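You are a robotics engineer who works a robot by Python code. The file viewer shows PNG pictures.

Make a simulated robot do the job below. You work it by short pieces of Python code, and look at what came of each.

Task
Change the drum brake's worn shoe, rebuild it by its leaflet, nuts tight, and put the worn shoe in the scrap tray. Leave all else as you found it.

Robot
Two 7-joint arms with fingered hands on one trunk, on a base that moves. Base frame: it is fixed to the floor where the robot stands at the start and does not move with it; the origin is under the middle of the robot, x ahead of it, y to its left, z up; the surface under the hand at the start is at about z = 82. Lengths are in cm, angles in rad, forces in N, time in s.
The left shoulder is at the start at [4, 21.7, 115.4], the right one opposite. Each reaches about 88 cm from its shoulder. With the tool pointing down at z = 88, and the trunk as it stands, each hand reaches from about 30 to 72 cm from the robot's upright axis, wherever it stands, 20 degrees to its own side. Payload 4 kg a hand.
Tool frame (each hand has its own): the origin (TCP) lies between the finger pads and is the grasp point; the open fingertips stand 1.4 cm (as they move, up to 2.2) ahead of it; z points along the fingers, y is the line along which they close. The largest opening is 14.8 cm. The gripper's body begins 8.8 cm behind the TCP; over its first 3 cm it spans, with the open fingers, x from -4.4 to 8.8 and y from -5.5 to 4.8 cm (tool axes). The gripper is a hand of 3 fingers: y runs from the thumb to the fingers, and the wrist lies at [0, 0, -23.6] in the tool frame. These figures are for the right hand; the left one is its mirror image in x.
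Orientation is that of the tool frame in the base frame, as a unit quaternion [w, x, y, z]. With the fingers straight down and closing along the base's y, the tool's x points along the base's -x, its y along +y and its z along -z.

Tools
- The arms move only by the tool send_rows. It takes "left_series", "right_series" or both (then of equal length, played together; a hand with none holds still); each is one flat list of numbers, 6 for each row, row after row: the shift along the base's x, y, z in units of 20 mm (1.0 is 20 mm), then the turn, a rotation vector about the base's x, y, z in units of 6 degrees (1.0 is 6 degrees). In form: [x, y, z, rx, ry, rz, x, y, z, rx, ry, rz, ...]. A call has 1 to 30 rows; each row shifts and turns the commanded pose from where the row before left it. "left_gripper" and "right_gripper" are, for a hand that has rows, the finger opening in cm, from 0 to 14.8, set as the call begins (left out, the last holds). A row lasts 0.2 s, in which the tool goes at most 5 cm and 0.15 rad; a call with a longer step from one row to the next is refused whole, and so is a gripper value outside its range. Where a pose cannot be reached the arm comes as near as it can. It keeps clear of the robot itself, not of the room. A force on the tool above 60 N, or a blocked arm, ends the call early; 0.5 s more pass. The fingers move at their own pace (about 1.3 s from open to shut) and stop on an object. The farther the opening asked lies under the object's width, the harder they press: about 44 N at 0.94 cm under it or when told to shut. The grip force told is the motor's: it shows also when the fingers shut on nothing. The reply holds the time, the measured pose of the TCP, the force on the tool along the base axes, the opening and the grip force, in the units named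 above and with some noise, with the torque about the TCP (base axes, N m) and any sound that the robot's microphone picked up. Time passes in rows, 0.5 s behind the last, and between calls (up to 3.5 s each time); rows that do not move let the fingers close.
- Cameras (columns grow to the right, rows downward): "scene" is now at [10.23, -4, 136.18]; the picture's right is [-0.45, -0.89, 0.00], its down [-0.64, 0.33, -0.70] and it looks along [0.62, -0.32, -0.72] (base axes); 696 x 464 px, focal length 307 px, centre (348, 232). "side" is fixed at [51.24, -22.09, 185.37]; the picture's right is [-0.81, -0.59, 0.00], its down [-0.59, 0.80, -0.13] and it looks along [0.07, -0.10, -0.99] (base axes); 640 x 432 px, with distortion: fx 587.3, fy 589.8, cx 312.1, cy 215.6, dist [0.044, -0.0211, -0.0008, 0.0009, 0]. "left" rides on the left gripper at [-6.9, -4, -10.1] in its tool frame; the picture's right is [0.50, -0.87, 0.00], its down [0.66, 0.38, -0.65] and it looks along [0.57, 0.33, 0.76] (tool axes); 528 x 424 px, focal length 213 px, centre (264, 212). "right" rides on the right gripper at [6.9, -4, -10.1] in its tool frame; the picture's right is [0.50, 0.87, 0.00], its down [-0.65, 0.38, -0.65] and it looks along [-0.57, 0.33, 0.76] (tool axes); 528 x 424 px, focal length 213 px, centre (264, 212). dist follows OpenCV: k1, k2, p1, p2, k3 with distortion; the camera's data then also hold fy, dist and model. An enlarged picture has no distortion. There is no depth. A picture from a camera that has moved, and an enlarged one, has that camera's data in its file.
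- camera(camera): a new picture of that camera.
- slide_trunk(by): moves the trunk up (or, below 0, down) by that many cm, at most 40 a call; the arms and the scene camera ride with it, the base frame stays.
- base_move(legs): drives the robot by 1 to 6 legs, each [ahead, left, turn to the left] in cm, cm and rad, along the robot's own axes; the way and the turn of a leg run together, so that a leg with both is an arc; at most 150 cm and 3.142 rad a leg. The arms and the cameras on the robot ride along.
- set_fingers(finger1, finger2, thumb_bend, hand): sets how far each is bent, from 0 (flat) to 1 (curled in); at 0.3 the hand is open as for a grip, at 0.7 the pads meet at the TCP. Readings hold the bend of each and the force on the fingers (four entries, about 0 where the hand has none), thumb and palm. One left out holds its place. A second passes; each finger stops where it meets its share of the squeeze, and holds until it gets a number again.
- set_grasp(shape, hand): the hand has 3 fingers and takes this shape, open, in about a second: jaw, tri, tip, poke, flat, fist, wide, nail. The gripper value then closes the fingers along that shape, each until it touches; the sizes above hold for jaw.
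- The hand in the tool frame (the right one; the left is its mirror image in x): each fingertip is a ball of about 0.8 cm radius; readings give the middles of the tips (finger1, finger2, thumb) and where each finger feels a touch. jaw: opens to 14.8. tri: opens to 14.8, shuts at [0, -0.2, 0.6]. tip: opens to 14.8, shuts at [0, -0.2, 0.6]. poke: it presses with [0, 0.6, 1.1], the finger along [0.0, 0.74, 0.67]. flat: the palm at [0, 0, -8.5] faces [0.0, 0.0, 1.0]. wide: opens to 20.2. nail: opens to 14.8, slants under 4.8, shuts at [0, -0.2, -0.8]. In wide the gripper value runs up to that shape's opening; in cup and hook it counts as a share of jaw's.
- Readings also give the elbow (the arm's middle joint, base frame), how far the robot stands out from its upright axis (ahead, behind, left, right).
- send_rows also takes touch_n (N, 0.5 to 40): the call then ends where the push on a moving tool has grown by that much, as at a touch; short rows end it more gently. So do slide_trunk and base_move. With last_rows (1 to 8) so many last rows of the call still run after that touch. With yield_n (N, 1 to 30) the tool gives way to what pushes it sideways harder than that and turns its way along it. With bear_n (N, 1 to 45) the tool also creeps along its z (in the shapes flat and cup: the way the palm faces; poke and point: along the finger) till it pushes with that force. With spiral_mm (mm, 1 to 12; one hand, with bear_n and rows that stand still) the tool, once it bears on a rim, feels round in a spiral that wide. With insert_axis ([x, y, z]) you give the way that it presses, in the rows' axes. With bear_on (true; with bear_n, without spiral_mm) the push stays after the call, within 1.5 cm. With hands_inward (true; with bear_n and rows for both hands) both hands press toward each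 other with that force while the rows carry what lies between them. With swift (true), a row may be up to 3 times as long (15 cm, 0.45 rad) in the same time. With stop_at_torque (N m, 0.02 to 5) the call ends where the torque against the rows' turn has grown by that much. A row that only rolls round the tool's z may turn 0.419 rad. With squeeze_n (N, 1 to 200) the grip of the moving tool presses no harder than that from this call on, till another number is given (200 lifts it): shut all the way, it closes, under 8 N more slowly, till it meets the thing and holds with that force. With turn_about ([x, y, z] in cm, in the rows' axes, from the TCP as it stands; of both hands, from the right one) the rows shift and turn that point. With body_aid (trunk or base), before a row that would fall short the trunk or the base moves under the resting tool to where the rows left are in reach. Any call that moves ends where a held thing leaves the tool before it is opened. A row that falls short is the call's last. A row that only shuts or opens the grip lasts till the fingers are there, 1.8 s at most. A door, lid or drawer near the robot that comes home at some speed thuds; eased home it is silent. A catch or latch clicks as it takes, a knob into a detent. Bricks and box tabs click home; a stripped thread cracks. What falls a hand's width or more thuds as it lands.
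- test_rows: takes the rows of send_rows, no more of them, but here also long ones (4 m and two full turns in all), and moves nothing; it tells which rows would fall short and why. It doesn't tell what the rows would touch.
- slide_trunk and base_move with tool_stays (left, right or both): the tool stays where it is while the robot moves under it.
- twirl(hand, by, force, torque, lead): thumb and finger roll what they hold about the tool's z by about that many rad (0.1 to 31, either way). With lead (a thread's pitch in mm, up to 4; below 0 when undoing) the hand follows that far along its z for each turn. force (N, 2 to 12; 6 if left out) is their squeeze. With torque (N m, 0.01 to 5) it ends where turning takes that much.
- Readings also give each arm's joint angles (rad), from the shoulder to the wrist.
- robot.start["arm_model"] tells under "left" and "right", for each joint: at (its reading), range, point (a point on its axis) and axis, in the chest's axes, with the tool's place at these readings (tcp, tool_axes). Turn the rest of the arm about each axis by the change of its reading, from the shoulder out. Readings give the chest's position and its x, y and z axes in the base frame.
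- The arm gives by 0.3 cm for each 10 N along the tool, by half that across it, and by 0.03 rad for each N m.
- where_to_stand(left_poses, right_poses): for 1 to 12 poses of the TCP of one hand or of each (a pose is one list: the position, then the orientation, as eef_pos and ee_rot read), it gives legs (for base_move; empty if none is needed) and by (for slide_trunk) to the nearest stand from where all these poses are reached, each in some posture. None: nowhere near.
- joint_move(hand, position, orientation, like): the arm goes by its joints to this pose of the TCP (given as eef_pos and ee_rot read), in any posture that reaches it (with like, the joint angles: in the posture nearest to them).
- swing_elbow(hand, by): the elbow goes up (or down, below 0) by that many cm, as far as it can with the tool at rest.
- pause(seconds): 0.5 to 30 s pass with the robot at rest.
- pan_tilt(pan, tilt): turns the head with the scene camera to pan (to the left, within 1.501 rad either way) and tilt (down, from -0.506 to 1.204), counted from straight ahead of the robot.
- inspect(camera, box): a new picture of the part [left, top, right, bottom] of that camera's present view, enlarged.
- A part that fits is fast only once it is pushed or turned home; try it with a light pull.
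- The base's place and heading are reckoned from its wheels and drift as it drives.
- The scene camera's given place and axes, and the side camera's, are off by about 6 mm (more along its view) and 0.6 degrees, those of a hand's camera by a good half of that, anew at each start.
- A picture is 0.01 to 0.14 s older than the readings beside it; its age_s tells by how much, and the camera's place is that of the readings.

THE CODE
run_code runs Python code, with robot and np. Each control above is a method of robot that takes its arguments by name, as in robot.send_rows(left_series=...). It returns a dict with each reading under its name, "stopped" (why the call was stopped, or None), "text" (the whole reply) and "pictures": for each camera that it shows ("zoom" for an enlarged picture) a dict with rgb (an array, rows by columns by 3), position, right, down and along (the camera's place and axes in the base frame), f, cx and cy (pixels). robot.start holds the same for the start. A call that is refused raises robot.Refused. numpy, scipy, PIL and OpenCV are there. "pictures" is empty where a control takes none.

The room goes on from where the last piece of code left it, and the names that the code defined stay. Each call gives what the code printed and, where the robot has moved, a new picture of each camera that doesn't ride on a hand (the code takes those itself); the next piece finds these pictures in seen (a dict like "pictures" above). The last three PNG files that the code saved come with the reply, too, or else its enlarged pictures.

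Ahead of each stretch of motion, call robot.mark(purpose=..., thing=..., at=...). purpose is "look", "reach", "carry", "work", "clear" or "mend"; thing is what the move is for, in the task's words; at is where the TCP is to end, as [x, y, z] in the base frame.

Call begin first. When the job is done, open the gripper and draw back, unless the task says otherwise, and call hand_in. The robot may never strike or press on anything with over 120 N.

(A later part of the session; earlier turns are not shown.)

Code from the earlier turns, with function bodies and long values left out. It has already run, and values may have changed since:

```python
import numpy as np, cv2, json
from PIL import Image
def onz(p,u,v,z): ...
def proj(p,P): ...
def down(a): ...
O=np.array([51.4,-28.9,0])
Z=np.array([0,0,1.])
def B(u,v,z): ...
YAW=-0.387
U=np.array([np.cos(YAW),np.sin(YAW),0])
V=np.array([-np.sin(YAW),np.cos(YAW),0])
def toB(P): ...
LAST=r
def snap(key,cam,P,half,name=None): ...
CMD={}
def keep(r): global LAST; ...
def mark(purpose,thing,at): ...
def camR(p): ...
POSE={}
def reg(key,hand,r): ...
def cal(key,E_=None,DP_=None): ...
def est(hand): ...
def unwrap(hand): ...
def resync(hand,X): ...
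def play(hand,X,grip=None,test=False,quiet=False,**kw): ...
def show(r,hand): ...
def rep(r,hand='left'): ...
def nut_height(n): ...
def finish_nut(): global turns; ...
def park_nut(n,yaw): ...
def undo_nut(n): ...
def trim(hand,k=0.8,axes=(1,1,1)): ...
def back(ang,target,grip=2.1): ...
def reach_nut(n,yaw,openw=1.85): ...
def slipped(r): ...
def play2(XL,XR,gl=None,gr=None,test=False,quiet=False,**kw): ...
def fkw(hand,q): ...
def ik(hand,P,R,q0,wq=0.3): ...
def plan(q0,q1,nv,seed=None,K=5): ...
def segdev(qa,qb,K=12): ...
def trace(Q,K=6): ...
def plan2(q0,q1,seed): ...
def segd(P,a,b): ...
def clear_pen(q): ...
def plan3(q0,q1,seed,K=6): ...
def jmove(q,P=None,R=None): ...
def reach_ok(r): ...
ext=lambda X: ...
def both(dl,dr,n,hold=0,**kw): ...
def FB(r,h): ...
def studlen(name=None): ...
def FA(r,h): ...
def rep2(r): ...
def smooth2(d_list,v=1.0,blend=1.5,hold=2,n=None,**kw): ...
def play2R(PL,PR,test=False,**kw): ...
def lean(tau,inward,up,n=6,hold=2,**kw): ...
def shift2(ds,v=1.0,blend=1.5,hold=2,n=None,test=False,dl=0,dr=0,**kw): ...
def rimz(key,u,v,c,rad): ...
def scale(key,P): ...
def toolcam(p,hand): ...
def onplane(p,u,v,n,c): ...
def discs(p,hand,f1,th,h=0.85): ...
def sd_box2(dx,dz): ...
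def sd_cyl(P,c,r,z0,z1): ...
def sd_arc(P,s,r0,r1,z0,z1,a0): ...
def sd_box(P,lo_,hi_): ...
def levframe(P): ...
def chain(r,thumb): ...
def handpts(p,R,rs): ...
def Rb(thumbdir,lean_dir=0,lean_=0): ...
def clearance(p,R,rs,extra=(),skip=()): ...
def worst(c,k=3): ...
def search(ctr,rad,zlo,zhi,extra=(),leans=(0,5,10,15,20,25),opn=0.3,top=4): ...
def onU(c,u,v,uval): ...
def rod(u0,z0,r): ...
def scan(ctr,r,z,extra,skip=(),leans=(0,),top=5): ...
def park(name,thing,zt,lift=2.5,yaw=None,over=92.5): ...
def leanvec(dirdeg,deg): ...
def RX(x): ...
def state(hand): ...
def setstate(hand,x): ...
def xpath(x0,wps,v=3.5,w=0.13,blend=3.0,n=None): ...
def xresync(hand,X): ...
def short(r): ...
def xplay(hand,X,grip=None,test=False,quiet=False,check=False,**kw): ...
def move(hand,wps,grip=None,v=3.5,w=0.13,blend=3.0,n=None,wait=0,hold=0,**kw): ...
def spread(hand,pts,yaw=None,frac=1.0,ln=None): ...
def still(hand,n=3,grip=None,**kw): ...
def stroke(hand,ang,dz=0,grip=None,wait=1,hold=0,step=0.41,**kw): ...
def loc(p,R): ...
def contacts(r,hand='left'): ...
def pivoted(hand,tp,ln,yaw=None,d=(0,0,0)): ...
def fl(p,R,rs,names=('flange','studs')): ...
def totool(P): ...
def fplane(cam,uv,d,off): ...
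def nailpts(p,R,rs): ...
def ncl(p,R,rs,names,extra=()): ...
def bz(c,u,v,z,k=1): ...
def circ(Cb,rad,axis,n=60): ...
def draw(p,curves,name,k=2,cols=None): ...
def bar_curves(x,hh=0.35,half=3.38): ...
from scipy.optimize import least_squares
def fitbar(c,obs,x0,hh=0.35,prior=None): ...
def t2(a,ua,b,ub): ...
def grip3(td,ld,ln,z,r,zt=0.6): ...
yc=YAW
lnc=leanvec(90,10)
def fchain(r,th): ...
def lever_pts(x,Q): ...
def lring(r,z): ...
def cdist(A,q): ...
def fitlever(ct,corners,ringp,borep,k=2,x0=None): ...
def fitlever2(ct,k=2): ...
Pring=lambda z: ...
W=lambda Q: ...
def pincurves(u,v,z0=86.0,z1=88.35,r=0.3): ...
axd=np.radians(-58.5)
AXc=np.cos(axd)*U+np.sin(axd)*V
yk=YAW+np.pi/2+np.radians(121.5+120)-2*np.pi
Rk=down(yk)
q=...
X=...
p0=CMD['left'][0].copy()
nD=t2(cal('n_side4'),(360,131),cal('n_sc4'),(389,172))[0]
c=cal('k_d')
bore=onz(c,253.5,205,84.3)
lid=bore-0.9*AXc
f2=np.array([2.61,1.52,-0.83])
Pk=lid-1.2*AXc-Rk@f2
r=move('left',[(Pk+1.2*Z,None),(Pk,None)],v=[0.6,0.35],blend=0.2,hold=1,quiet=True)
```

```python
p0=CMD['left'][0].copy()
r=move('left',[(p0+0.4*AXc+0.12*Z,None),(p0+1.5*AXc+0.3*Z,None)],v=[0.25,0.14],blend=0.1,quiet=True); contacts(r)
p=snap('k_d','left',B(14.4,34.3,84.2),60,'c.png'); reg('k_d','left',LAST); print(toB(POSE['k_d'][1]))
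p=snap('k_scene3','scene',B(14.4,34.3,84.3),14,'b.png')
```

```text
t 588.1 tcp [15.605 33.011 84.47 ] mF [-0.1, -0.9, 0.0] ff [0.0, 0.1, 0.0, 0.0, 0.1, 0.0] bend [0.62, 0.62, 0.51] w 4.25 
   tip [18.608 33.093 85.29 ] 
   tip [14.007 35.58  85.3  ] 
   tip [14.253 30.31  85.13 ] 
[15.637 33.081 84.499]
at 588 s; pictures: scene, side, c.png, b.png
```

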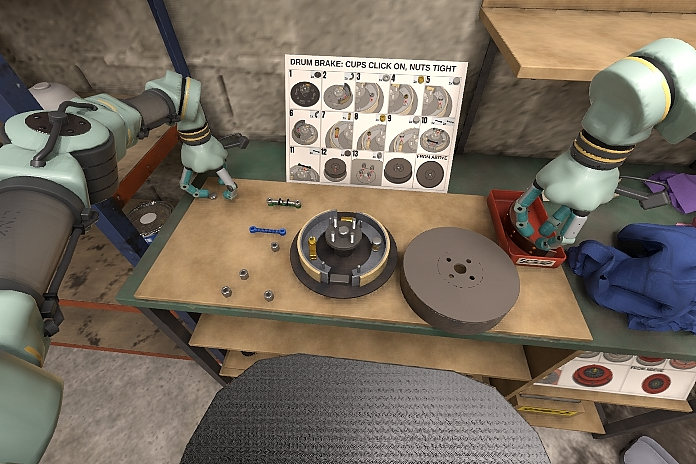

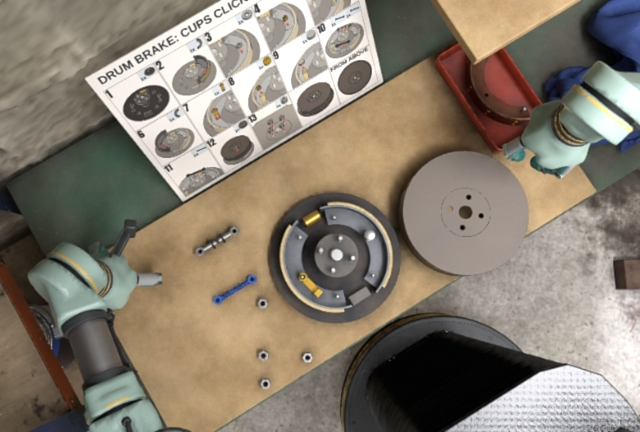

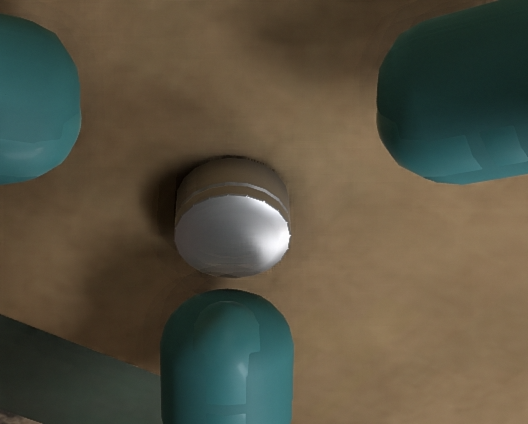

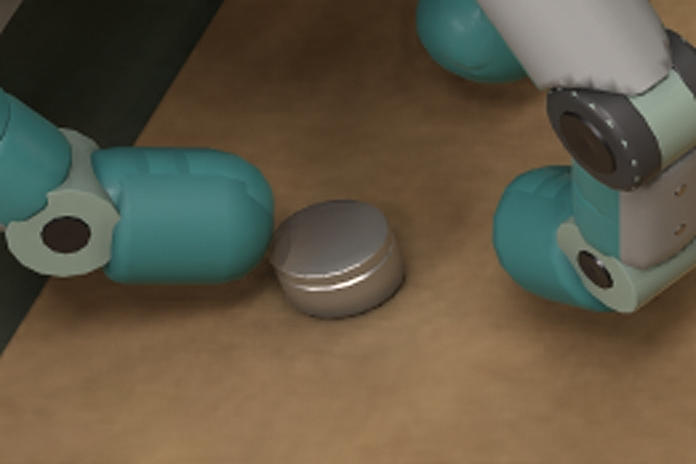

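```python
c=cal('k_d')
print(t2(c,(233,235),cal('k_scene3'),(331,238)))
for z in (84.45,84.3,84.15): print(z,bz(c,233,235,z),np.linalg.norm(onz(c,175,235,z)-onz(c,291,235,z)))
cu=bz(c,233,235,84.3)
print(trim('left'))
Pq=B(cu[0],cu[1],83.3)
mark('mend','cup',Pq)
r=move('left',[(Pq+1.1*Z,None)],n=3,quiet=True)
r=move('left',[(Pq+0.5*Z,None),(Pq-0.45*Z,None)],grip=2.8,v=[0.25,0.16],blend=0.1,touch_n=2.5,quiet=True); contacts(r); print(r['left_fingertips'])
p=snap('k_d','left',B(cu[0],cu[1],84.2),60,'c.png'); reg('k_d','left',LAST); print(toB(POSE['k_d'][1]))
```

```text
(array([14.65, 34.5 , 84.37]), [0.05, 0.05])
84.45 [14.7  34.38 84.45] 1.7473447334699197
84.3 [14.63 34.5  84.3 ] 1.7730854993128637
84.15 [14.55 34.62 84.15] 1.7988262651557931
[ 0.167 -0.006  0.03 ]
t 590.8 tcp [14.414 34.556 83.59 ] mF [0.8, -0.2, 0.5] ff [0.0, 0.0, 0.0, 0.1, 0.1, 0.0] bend [0.68, 0.68, 0.55] w 2.68 stopped in row 6 (left hand): the force on the tool changed by as much as was asked; the commanded pose now lies on the row's line, as far along as the tool got
   tip [16.695 34.651 84.395] 
   tip [13.283 36.434 84.402] 
   tip [13.38  32.683 84.372] 
[[-1.97, 1.15, -0.81], [1.88, 1.13, -0.81], [0.04, -2.14, -0.78]]
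[14.466 34.579 83.671]
at 591 s; pictures: scene, side, c.png
```

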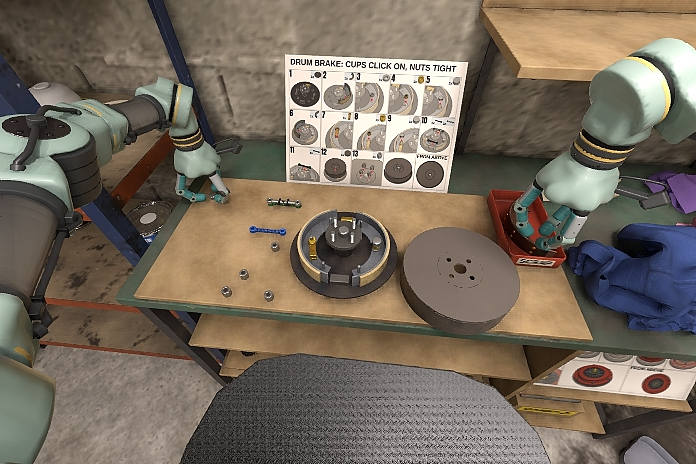

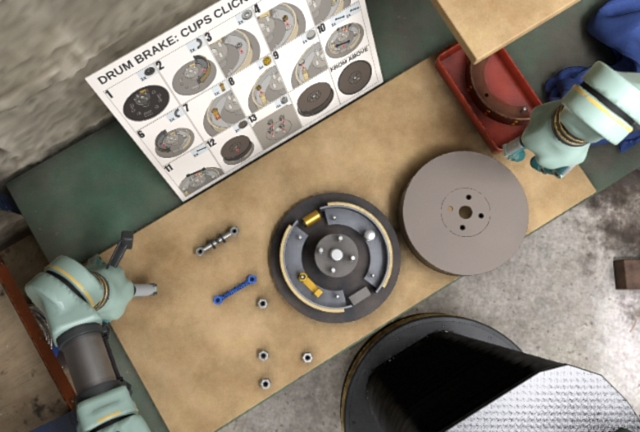

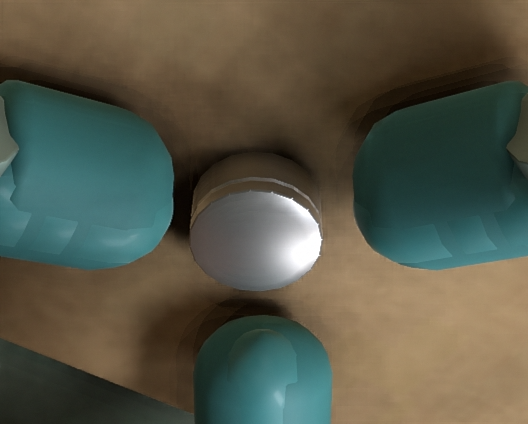

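```python
p0=CMD['left'][0].copy()
r=move('left',[(p0+0.12*U-0.05*V,None)],n=1,hold=1,bear_n=3,quiet=True); contacts(r)
r=still('left',n=3,grip=0,squeeze_n=5,bear_n=3,quiet=True); contacts(r); print(r['left_fingertips'],r.get('left_touch'))
p=snap('k_d','left',B(cu[0],cu[1],84.2),60,'c.png'); reg('k_d','left',LAST); print(toB(POSE['k_d'][1]))
```

```text
t 591.6 tcp [14.655 34.308 83.57 ] mF [-0.1, -0.1, 0.6] ff [0.0, 0.2, 0.1, 0.0, 0.0, 0.1] bend [0.68, 0.68, 0.55] w 2.68 
   tip [16.935 34.404 84.38 ] 
   tip [13.522 36.186 84.38 ] 
   tip [13.619 32.436 84.35 ] 
t 593.8 tcp [14.601 34.47  83.46 ] mF [0.84, 0.6, 2.65] ff [4.5, 4.3, 0.0, 0.0, 3.3, 0.0] bend [0.72, 0.72, 0.6] w 1.5 
   tip [16.082 34.489 84.34 ] touch [15.513 34.484 84.12 ] dir [-0.568 -0.005 -0.22 ] below 21
   tip [13.8   35.843 84.41 ] touch [14.086 35.228 84.16 ] dir [ 0.286 -0.615 -0.25 ] below 20
   tip [13.955 33.227 84.36 ] touch [14.186 33.75  84.23 ] dir [ 0.231  0.523 -0.13 ] below 13
[[-1.3, 0.71, -0.88], [1.35, 0.84, -0.95], [-0.01, -1.4, -0.9]] [[-0.8, 0.44, -0.66], [0.81, 0.43, -0.7], [0.03, -0.83, -0.77]]
[14.576 34.469 83.434]
at 594 s; pictures: scene, side, c.png
```

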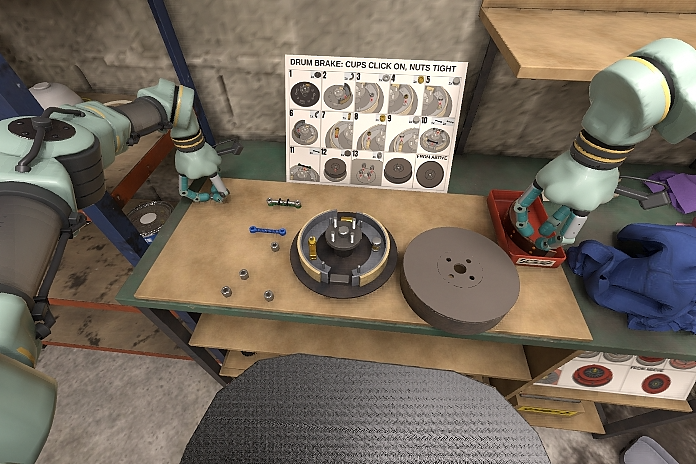

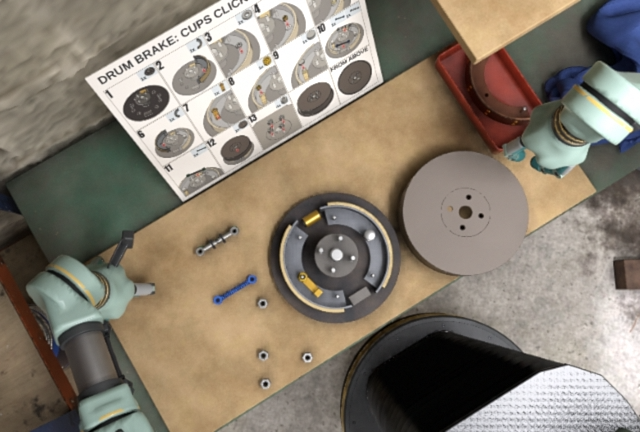

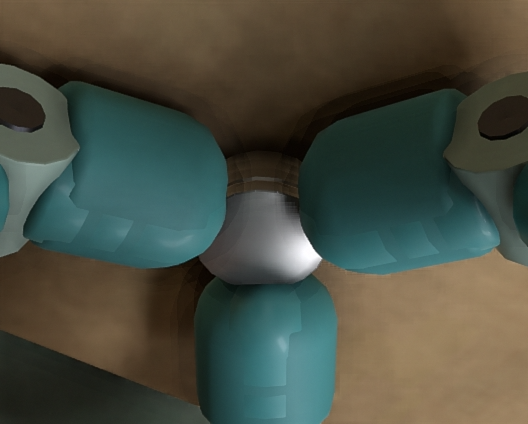

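```python
p0=CMD['left'][0].copy()
Pn=B(nD[0],nD[1],84.9)
mark('mend','cup',Pn)
r=move('left',[(p0+1.0*Z,None)],v=0.4,quiet=True); contacts(r); print(r['left_fingertips'],r.get('left_touch'))
if not r['stopped'] and r['left_grip_width']>1.2:
    print(trim('left'))
    r=move('left',[(B(13,32,87.5),None),(B(1,16.5,88.8),None),(Pn+2.2*Z,None),(Pn+0.8*Z,None)],v=[1.2,2.2,1.5,0.7],blend=1.2,quiet=True); contacts(r)
    print(trim('left'))
p=snap('k_d','left',B(nD[0],nD[1],85.6),60,'c.png'); reg('k_d','left',LAST); print(toB(POSE['k_d'][1]))
p=snap('k_scene3','scene',B(nD[0],nD[1],85.6),16,'b.png')
```

```text
t 595.5 tcp [14.579 34.417 84.23 ] mF [-0.2, -0.5, 0.1] ff [2.9, 4.4, 0.0, 0.1, 2.4, 0.0] bend [0.72, 0.72, 0.6] w 1.35 
   tip [15.973 34.461 85.207] touch [15.388 34.385 84.468] dir [-0.585 -0.076 -0.739] below 51
   tip [13.888 35.61  85.152] touch [14.131 35.175 84.491] dir [ 0.244 -0.435 -0.661] below 53
   tip [13.913 33.05  84.991] touch [14.073 33.633 84.441] dir [ 0.16   0.582 -0.55 ] below 42
[[-1.21, 0.69, -0.98], [1.17, 0.73, -0.92], [-0.05, -1.52, -0.76]] [[-0.73, 0.35, -0.24], [0.75, 0.46, -0.26], [0.08, -0.93, -0.21]]
[-0.122  0.008 -0.347]
t 600.3 tcp [ 0.169 14.928 85.68 ] mF [0.1, 0.6, 0.1] ff [2.6, 3.1, 0.0, 0.0, 3.4, 0.0] bend [0.72, 0.72, 0.6] w 1.35 
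   tip [ 1.561 14.972 86.66 ] touch [ 1.061 15.032 85.86 ] dir [-0.5    0.061 -0.8  ] below 58
   tip [-0.524 16.12  86.6  ] touch [-0.329 15.655 86.01 ] dir [ 0.195 -0.465 -0.59 ] below 49
   tip [-0.424 13.657 86.68 ] touch [-0.346 14.148 85.91 ] dir [ 0.078  0.49  -0.77 ] below 57
[ 0.001 -0.044 -0.045]
[ 0.192 14.949 85.643]
at 600 s; pictures: scene, side, c.png, b.png
```

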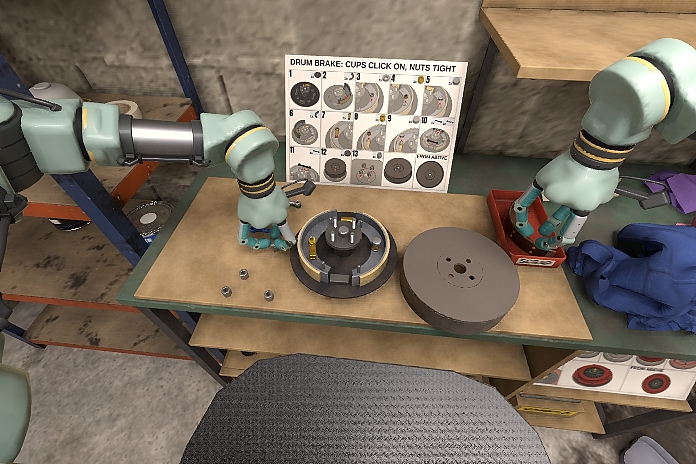

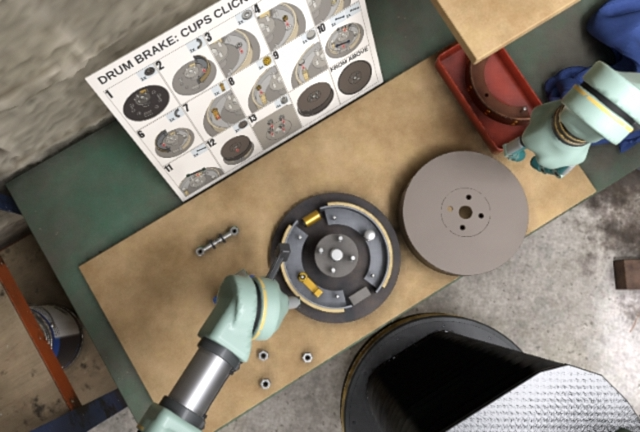

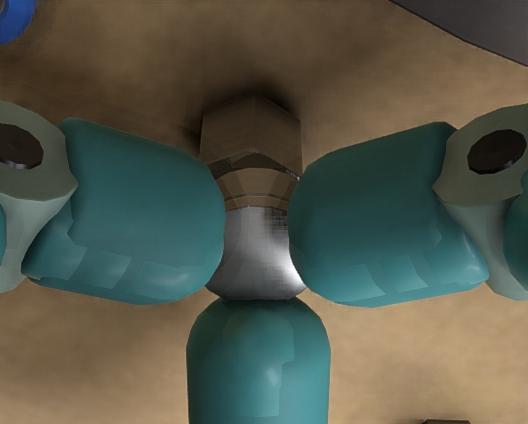

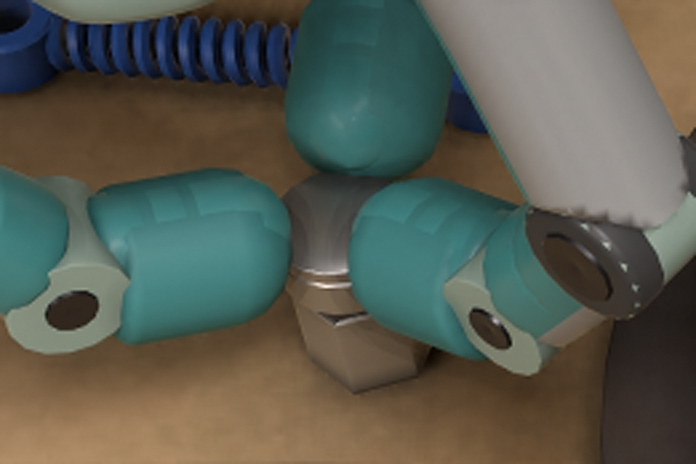

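```python
cw,e=t2(cal('k_d'),(256,253),cal('k_scene3'),(338,225)); print(cw,e,nD)
d=np.clip(nD[:2]-cw[:2],-0.2,0.2); p0=CMD['left'][0].copy(); D=d[0]*U+d[1]*V
r=move('left',[(p0+D-0.1*Z,None),(p0+D-0.9*Z,None)],v=0.12,blend=0.05,touch_n=1.2,quiet=True); contacts(r)
r=still('left',n=3,grip=2.4,squeeze_n=200,quiet=True); contacts(r)
p=snap('k_d','left',B(nD[0],nD[1],85.6),60,'c.png'); reg('k_d','left',LAST); print(toB(POSE['k_d'][1]))
p=snap('k_scene3','scene',B(nD[0],nD[1],85.6),16,'b.png')
```

```text
[ 0.14 15.05 86.1 ] [0.0, 0.0] [ 0.17 15.   85.06]
t 602.0 tcp [ 0.119 14.81  85.06 ] mF [-0.1, 0.3, -0.2] ff [3.3, 3.7, 0.0, 0.1, 4.8, 0.0] bend [0.72, 0.72, 0.6] w 1.47 stopped in row 6 (left hand): the force on the tool changed by as much as was asked; the commanded pose now lies on the row's line, as far along as the tool got
   tip [ 1.463 14.828 85.967] touch [ 1.076 14.761 85.378] dir [-0.387 -0.068 -0.589] below 56
   tip [-0.577 15.998 85.984] touch [-0.329 15.44  85.402] dir [ 0.248 -0.558 -0.582] below 44
   tip [-0.466 13.535 86.058] touch [-0.327 14.129 85.249] dir [ 0.139  0.594 -0.809] below 53
t 603.4 tcp [ 0.179 15.061 85.11 ] mF [-0.05, 0.24, 0.41] ff [0.0, 0.0, 0.0, 0.0, 0.0, 0.0] bend [0.69, 0.69, 0.57] w 2.33 
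   tip [ 2.184 15.049 85.956] 
   tip [-0.908 16.668 85.895] 
   tip [-0.685 13.255 85.868] 
[ 0.226 15.053 85.155]
at 603 s; pictures: scene, side, c.png, b.png
```

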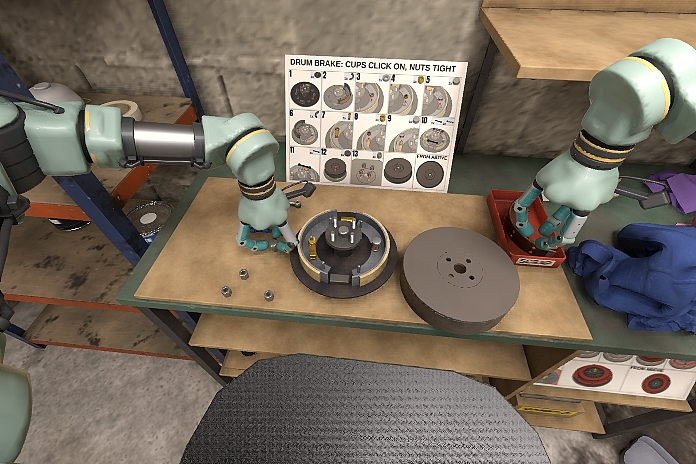

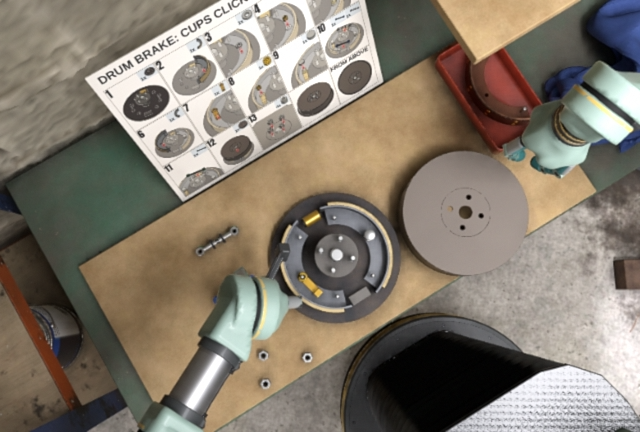

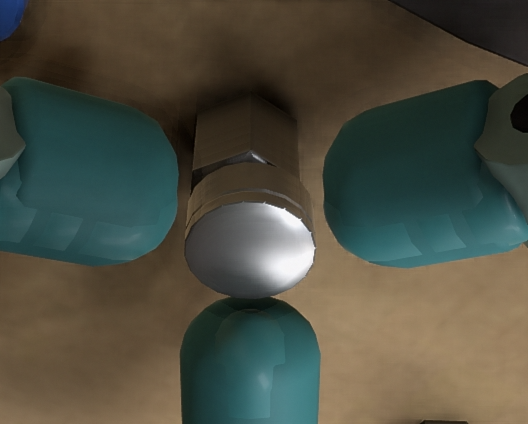

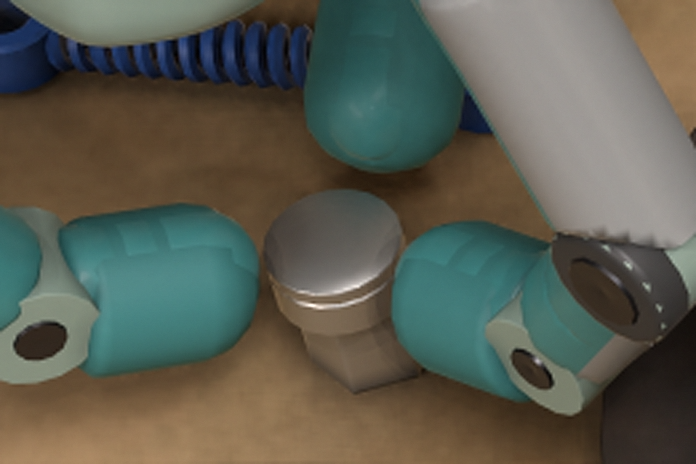

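```python
cw,e=t2(cal('k_d'),(250,249),cal('k_scene3'),(334,241)); print(cw,e)
lnc=leanvec(90,8); Rc=RX(np.r_[0,0,0,yc,lnc])
Pc=B(cw[0],cw[1]+0.08,85.5)
p0=CMD['left'][0].copy()
mark('mend','cup',Pc)
r=move('left',[(p0+2.0*Z,None),(Pc+5.6*Z+0.8*V,yc,lnc)],v=[0.8,1.6],blend=0.6,quiet=True)
r=keep(robot.set_grasp(shape='tip',hand='left'))
r=move('left',[(Pc+1.7*Z,None)],grip=2.35,v=1.0,wait=4,quiet=True); contacts(r)
print(trim('left'))
p=snap('c_d','left',B(cw[0],cw[1],85.8),60,'c.png'); reg('c_d','left',LAST); print(toB(POSE['c_d'][1]))
```

```text
[ 0.11 15.17 85.82] [0.02, 0.02]
t 611.2 tcp [ 0.028 15.378 87.5  ] mF [0.5, 0.0, 0.7] ff [0.1, 0.0, 0.1, 0.0, 0.0, 0.0] bend [0.64, 0.64, 0.64] w 2.27 
   tip [ 1.699 16.209 86.773] 
   tip [-1.721 16.25  86.788] 
   tip [ 0.087 13.339 87.189] 
[0.013 0.177 0.275]
[ 0.042 15.461 87.544]
at 611 s; pictures: scene, side, c.png
```

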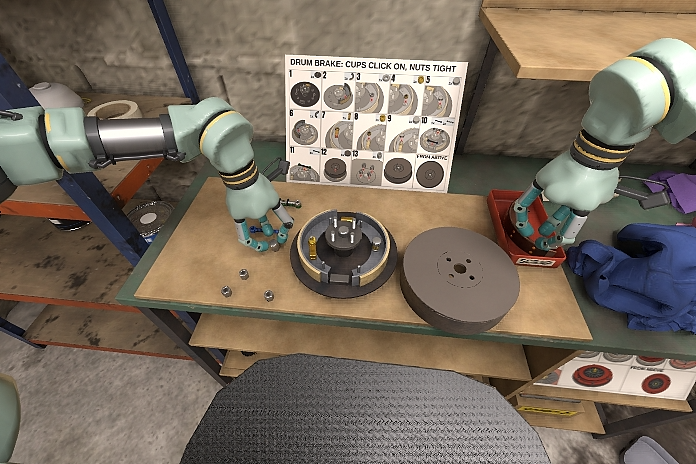

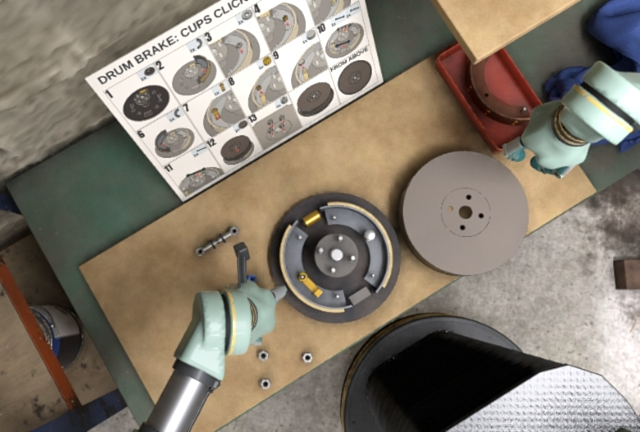

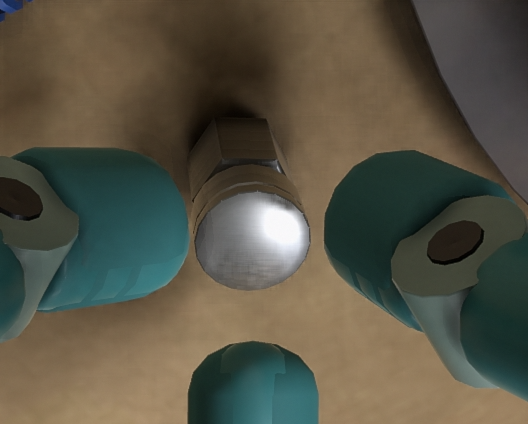

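```python
c=cal('c_d')
for z in (85.9,85.75,85.6): print(bz(c,252.5,240,z),np.linalg.norm(onz(c,195,240,z)-onz(c,310,240,z)))
cu=bz(c,252.5,240,85.75); print(trim('left',1.0))
Pc=B(0.5*(cu[0]+cw[0])+0.02,0.7*cu[1]+0.3*cw[1]+0.08,85.5); print(toB(Pc))
r=move('left',[(Pc+0.8*Z,None),(Pc,None)],v=[0.5,0.25],blend=0.2,touch_n=2.5,hold=1,quiet=True); contacts(r)
p=snap('c_d','left',B(cw[0],cw[1],85.8),60,'c.png'); reg('c_d','left',LAST); print(toB(POSE['c_d'][1]),toB(est('left')[0]))
p=snap('k_scene3','scene',B(nD[0],nD[1],85.6),16,'b.png')
```

```text
[ 0.05 15.26 85.9 ] 1.7674559150137337
[-0.04 15.29 85.75] 1.7891797149953095
[-0.13 15.32 85.6 ] 1.8109035149768735
[0.003 0.044 0.069]
[ 0.055 15.334 85.5  ]
t 613.1 tcp [ 0.221 15.143 85.3  ] mF [-0.2, 0.5, -0.1] ff [0.1, 0.1, 0.0, 0.0, 0.0, 0.1] bend [0.64, 0.64, 0.64] w 2.27 
   tip [ 1.885 15.982 84.567] 
   tip [-1.535 16.003 84.589] 
   tip [ 0.291 13.104 84.994] 
[ 0.098 15.224 85.294] [ 0.098 15.224 85.294]
at 613 s; pictures: scene, side, c.png, b.png
```

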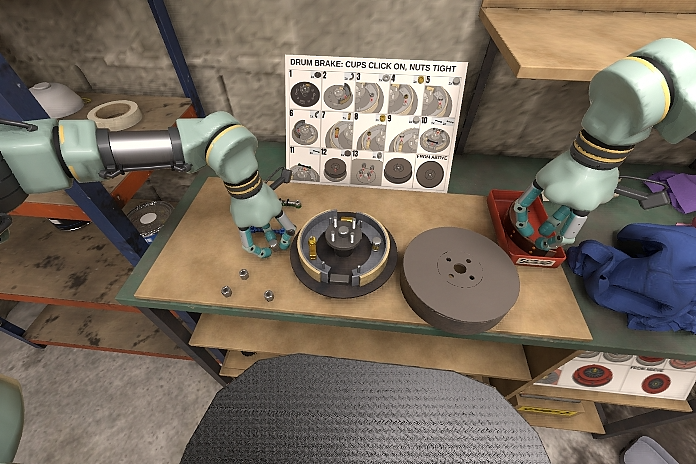

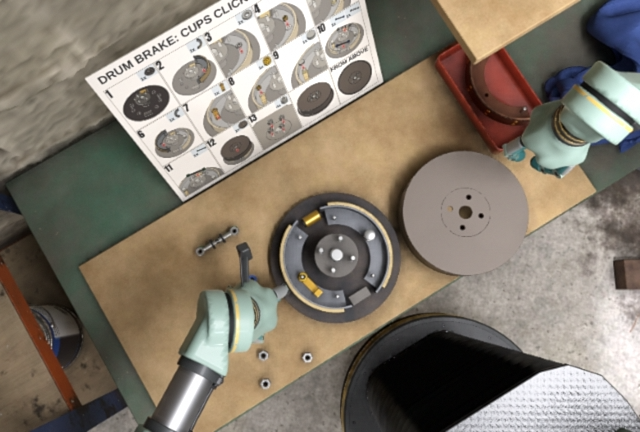

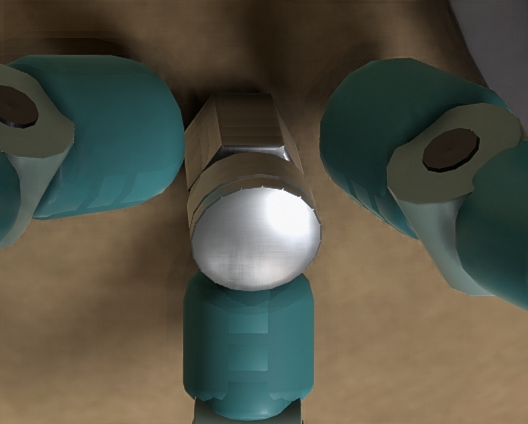

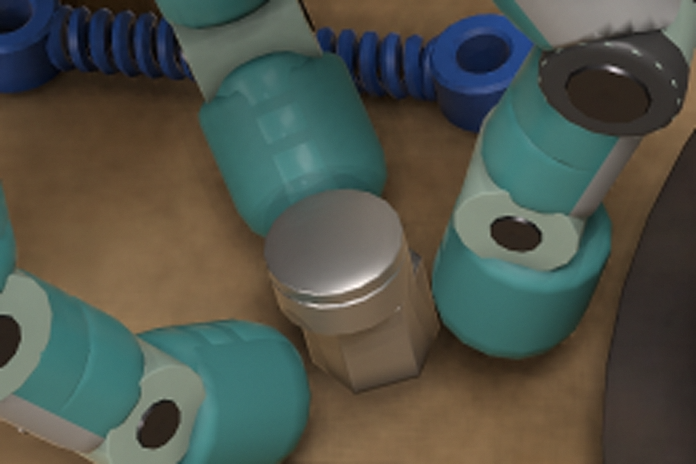

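```python
cw,e=t2(cal('c_d'),(256,238),cal('k_scene3'),(334,241)); pe=toB(POSE['c_d'][1]); print(cw,e,cw-pe)
want=cw+np.array([0,0.07,-0.2]); d=want-pe; print(d)
r=move('left',[(CMD['left'][0]+d[0]*U+d[1]*V+d[2]*Z,None)],n=2,hold=1,quiet=True)
p=snap('c_d','left',B(cw[0],cw[1],85.8),60,'c.png'); reg('c_d','left',LAST); print(toB(POSE['c_d'][1]),toB(np.array(r['left_eef_pos'])))
```

```text
[ 0.09 15.17 85.82] [0.01, 0.01] [-0.008 -0.054  0.526]
[-0.008  0.016  0.326]
[ 0.052 15.356 85.655] [ 0.031 15.293 85.65 ]
at 614 s; pictures: scene, side, c.png
```

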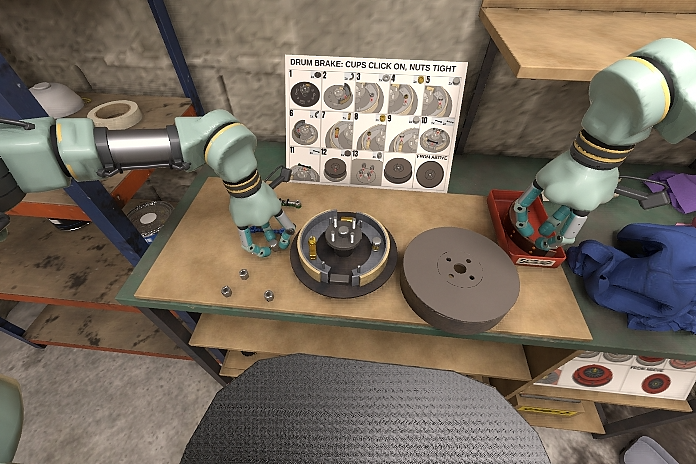

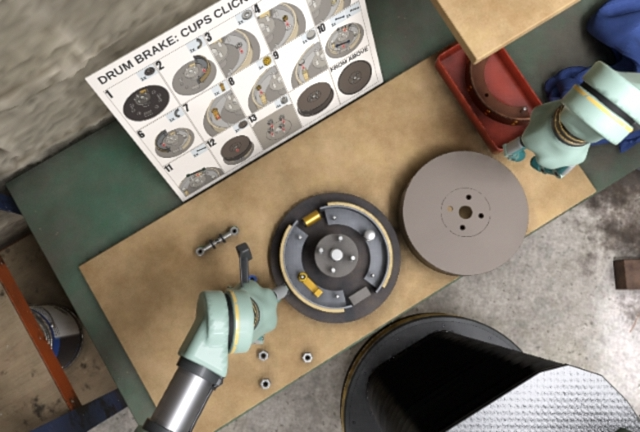

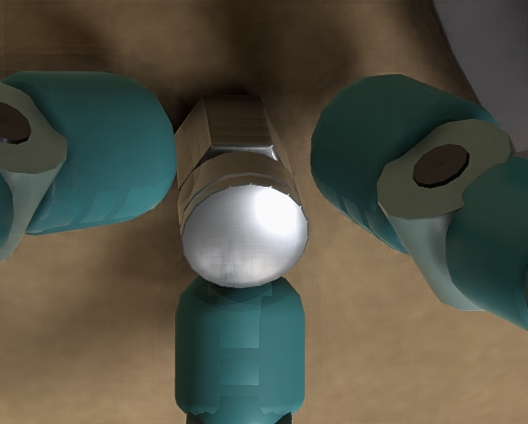

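```python
r=still('left',n=3,grip=0,squeeze_n=5,quiet=True); contacts(r); print(r['left_fingertips'],r.get('left_touch'))
p=snap('c_d','left',B(cw[0],cw[1],85.8),60,'c.png'); reg('c_d','left',LAST); print(toB(POSE['c_d'][1]))
p=snap('k_scene3','scene',B(nD[0],nD[1],85.6),16,'b.png')
```

```text
t 615.3 tcp [ 0.051 15.269 85.69 ] mF [0.05, 0.16, 0.1] ff [4.9, 4.4, 0.1, 0.0, 4.3, 0.1] bend [0.66, 0.67, 0.66] w 1.43 
   tip [ 1.373 15.962 85.003] touch [ 0.995 15.749 85.166] dir [-0.378 -0.213  0.162] below -21
   tip [-1.176 15.743 84.998] touch [-0.646 15.793 85.048] dir [0.53  0.051 0.051] below -5
   tip [ 0.127 13.904 85.369] touch [ 0.174 14.414 85.33 ] dir [ 0.047  0.51  -0.039] below 4
[[-1.33, 0.77, 0.58], [1.22, 0.57, 0.63], [-0.07, -1.31, 0.5]] [[-0.95, 0.54, 0.45], [0.69, 0.61, 0.57], [-0.12, -0.8, 0.47]]
[ 0.071 15.332 85.691]
at 615 s; pictures: scene, side, c.png, b.png
```

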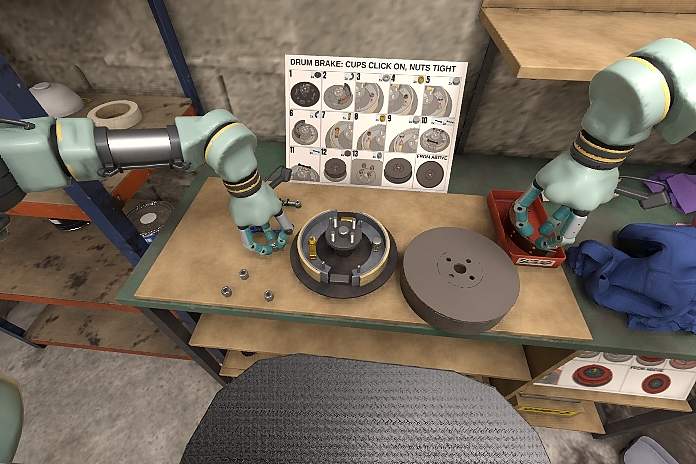

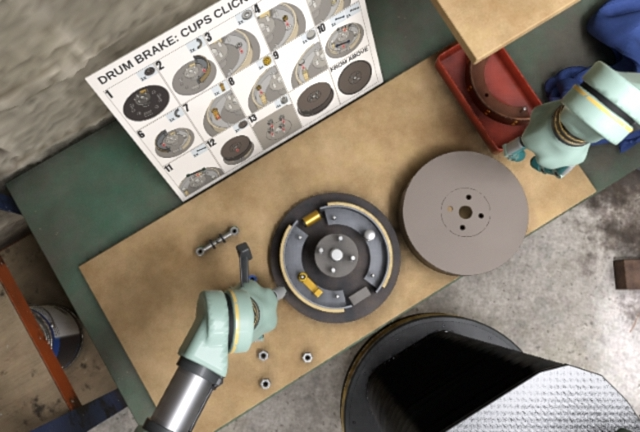

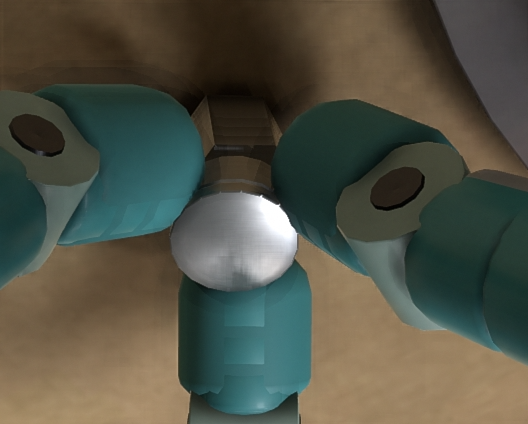

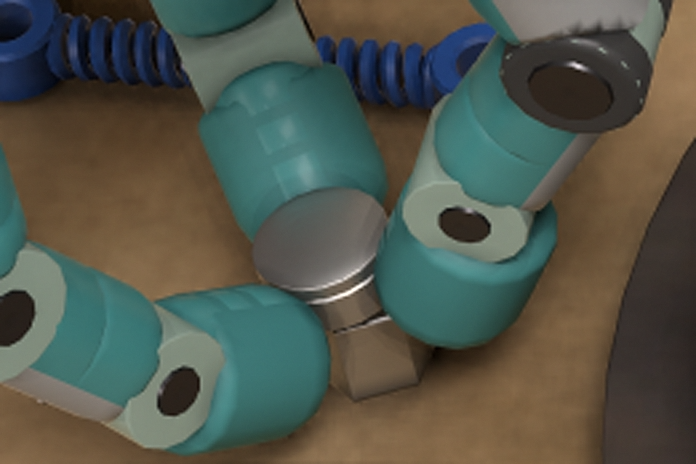

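```python
print(trim('left')); p0=CMD['left'][0].copy()
Pp=B(0.38,6.98,88.5)
mark('carry','cup',Pp)
r=move('left',[(p0+1.2*Z,None)],v=0.4,quiet=True); contacts(r)
if not r['stopped'] and r['left_grip_width']>1.2:
    r=move('left',[(B(0.1,14.3,90.9),None),(Pp+2.7*Z+0.8*V,None),(Pp+1.35*Z,None)],v=[1.3,1.6,0.6],blend=1.0,hold=1,quiet=True); contacts(r); print(r['left_fingertips'],r.get('left_touch'))
p=snap('c_d','left',B(0.4,6.9,89.2),42,'c.png'); reg('c_d','left',LAST); print(toB(POSE['c_d'][1]),toB(CMD['left'][0]))
Image.open('c.png').resize((1056,848),Image.LANCZOS).save('c.png')
p=snap('c_s','scene',B(0.4,6.9,88.9),13,'b.png')
```

```text
[ 0.013 -0.021 -0.108]
t 616.9 tcp [ 0.005 15.012 86.76 ] mF [0.7, 0.9, -0.1] ff [4.8, 4.0, 0.0, 0.0, 3.5, 0.1] bend [0.66, 0.67, 0.67] w 1.3 
   tip [ 1.322 15.71  86.07 ] touch [ 0.845 15.411 86.064] dir [-0.477 -0.299 -0.006] below 1
   tip [-1.226 15.481 86.07 ] touch [-0.727 15.578 86.074] dir [0.499 0.097 0.003] below -0
   tip [-0.066 13.599 86.316] touch [ 0.149 14.155 86.309] dir [ 0.215  0.556 -0.006] below 1
t 619.7 tcp [ 0.412  6.885 89.57 ] mF [0.6, -0.4, -0.6] ff [4.9, 4.2, 0.1, 0.0, 3.6, 0.0] bend [0.66, 0.67, 0.67] w 1.3 
   tip [ 1.763  7.501 88.894] touch [ 1.225  7.281 89.017] dir [-0.538 -0.22   0.124] below -12
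   tip [-0.816  7.356 88.878] touch [-0.276  7.364 88.904] dir [0.54  0.008 0.026] below -3
   tip [ 0.44   5.474 89.205] touch [ 0.536  6.056 89.176] dir [ 0.095  0.582 -0.029] below 3
[[-1.36, 0.69, 0.58], [1.22, 0.57, 0.63], [-0.02, -1.35, 0.55]] [[-0.82, 0.46, 0.49], [0.68, 0.57, 0.6], [-0.12, -0.77, 0.5]]
[ 0.417  6.88  89.663] [ 0.38  6.98 89.85]
at 620 s; pictures: scene, side, c.png, b.png
```

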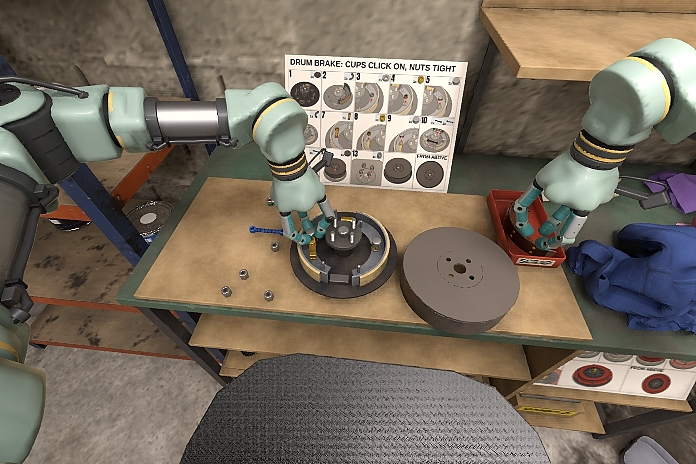

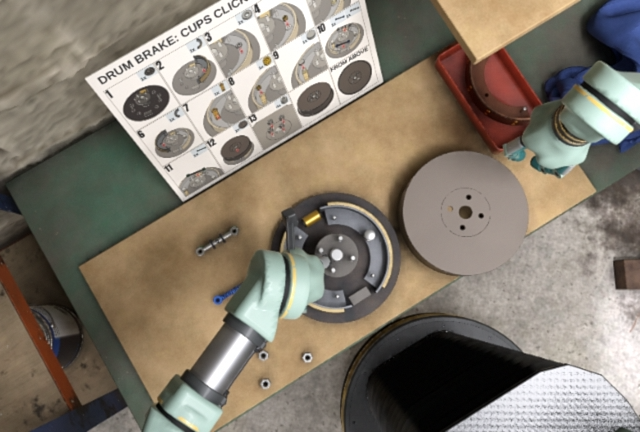

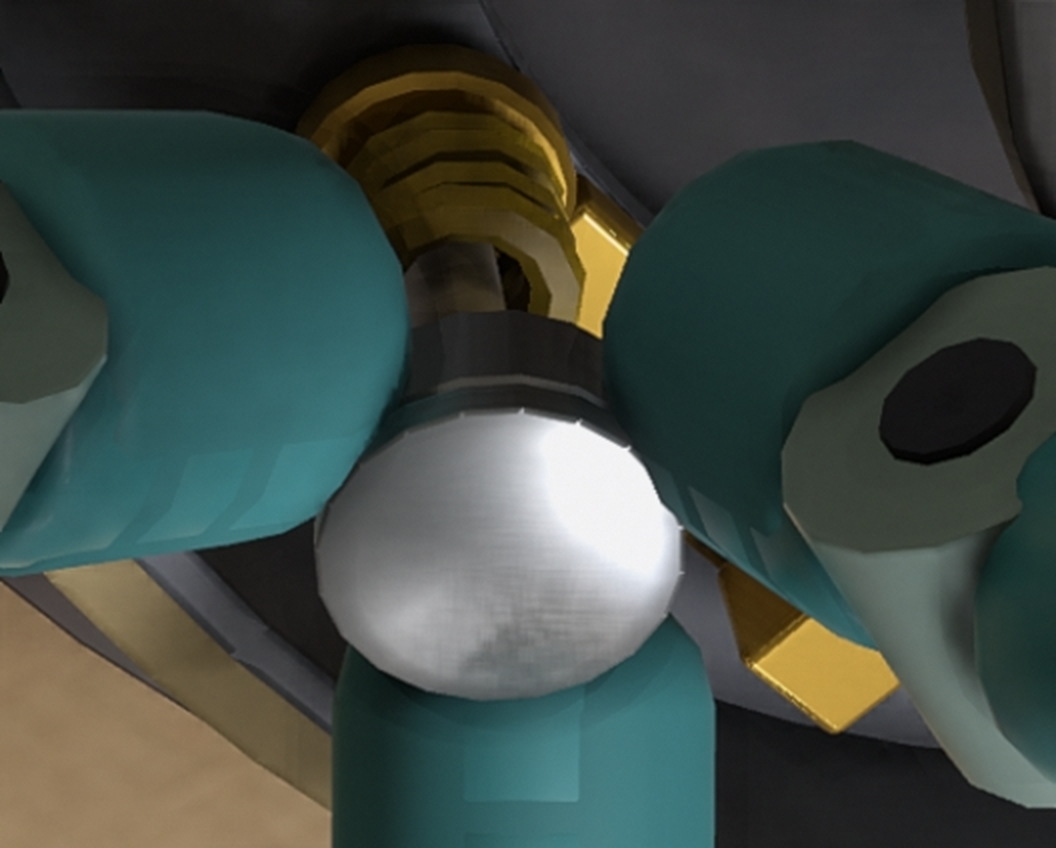

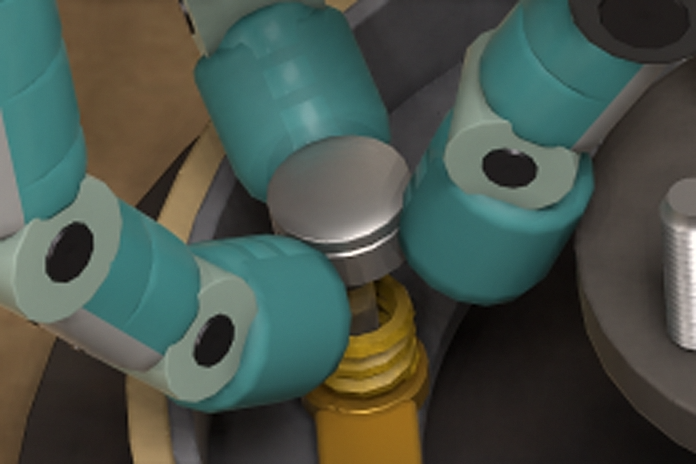

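```python
c,s=cal('c_d'),cal('c_s')
Ht=np.array([(315,540),(322,595),(357,652),(425,690),(490,700),(560,690),(630,655),(682,573),(680,526),(630,447),(580,420),(522,411),(463,414),(410,428),(357,460)])/2
Hb=np.array([(412,325),(460,313),(520,310),(575,323)])/2
St=np.array([(268,200),(272,175),(290,152),(320,139),(350,136),(385,146),(405,165),(403,205),(375,230),(335,240),(295,236),(275,222)],float)
Sb=np.array([(350,285),(385,275),(404,255)],float)
def cupc(x):
    ax=np.array([x[3],x[4],1.]); ax/=np.linalg.norm(ax); return circ(x[:3],x[5],ax),circ(x[:3]-x[6]*ax,0.87,ax),x[:3]-(x[6]+0.04)*ax
def res(x):
    t,b_,_=cupc(x); o=[]
    for cam,cv,P in ((c,t,Ht),(c,b_,Hb),(s,t,St),(s,b_,Sb)):
        A=proj(cam,cv); o+=[cdist(A,q) for q in P]
    return o+[(x[6]-0.84)*30]
sol=least_squares(res,np.array([0.4,6.9,89.8,0,0.1,0.88,0.84])); x=sol.x; print(x,np.degrees(x[3:5]),np.sqrt(np.mean(sol.fun**2)),'bore mouth',cupc(x)[2])
draw(c,list(cupc(x)[:2])+pincurves(0.38,6.91,87.3,88.4),'c.png'); draw(s,list(cupc(x)[:2])+pincurves(0.38,6.91,87.3,88.4),'b.png')
```

```text
[ 0.479  6.976 89.888  0.008  0.059  0.884  0.866] [0.431 3.352] 1.807120465149891 bore mouth [ 0.472  6.923 88.984]
at 620 s; pictures: c.png, b.png
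```

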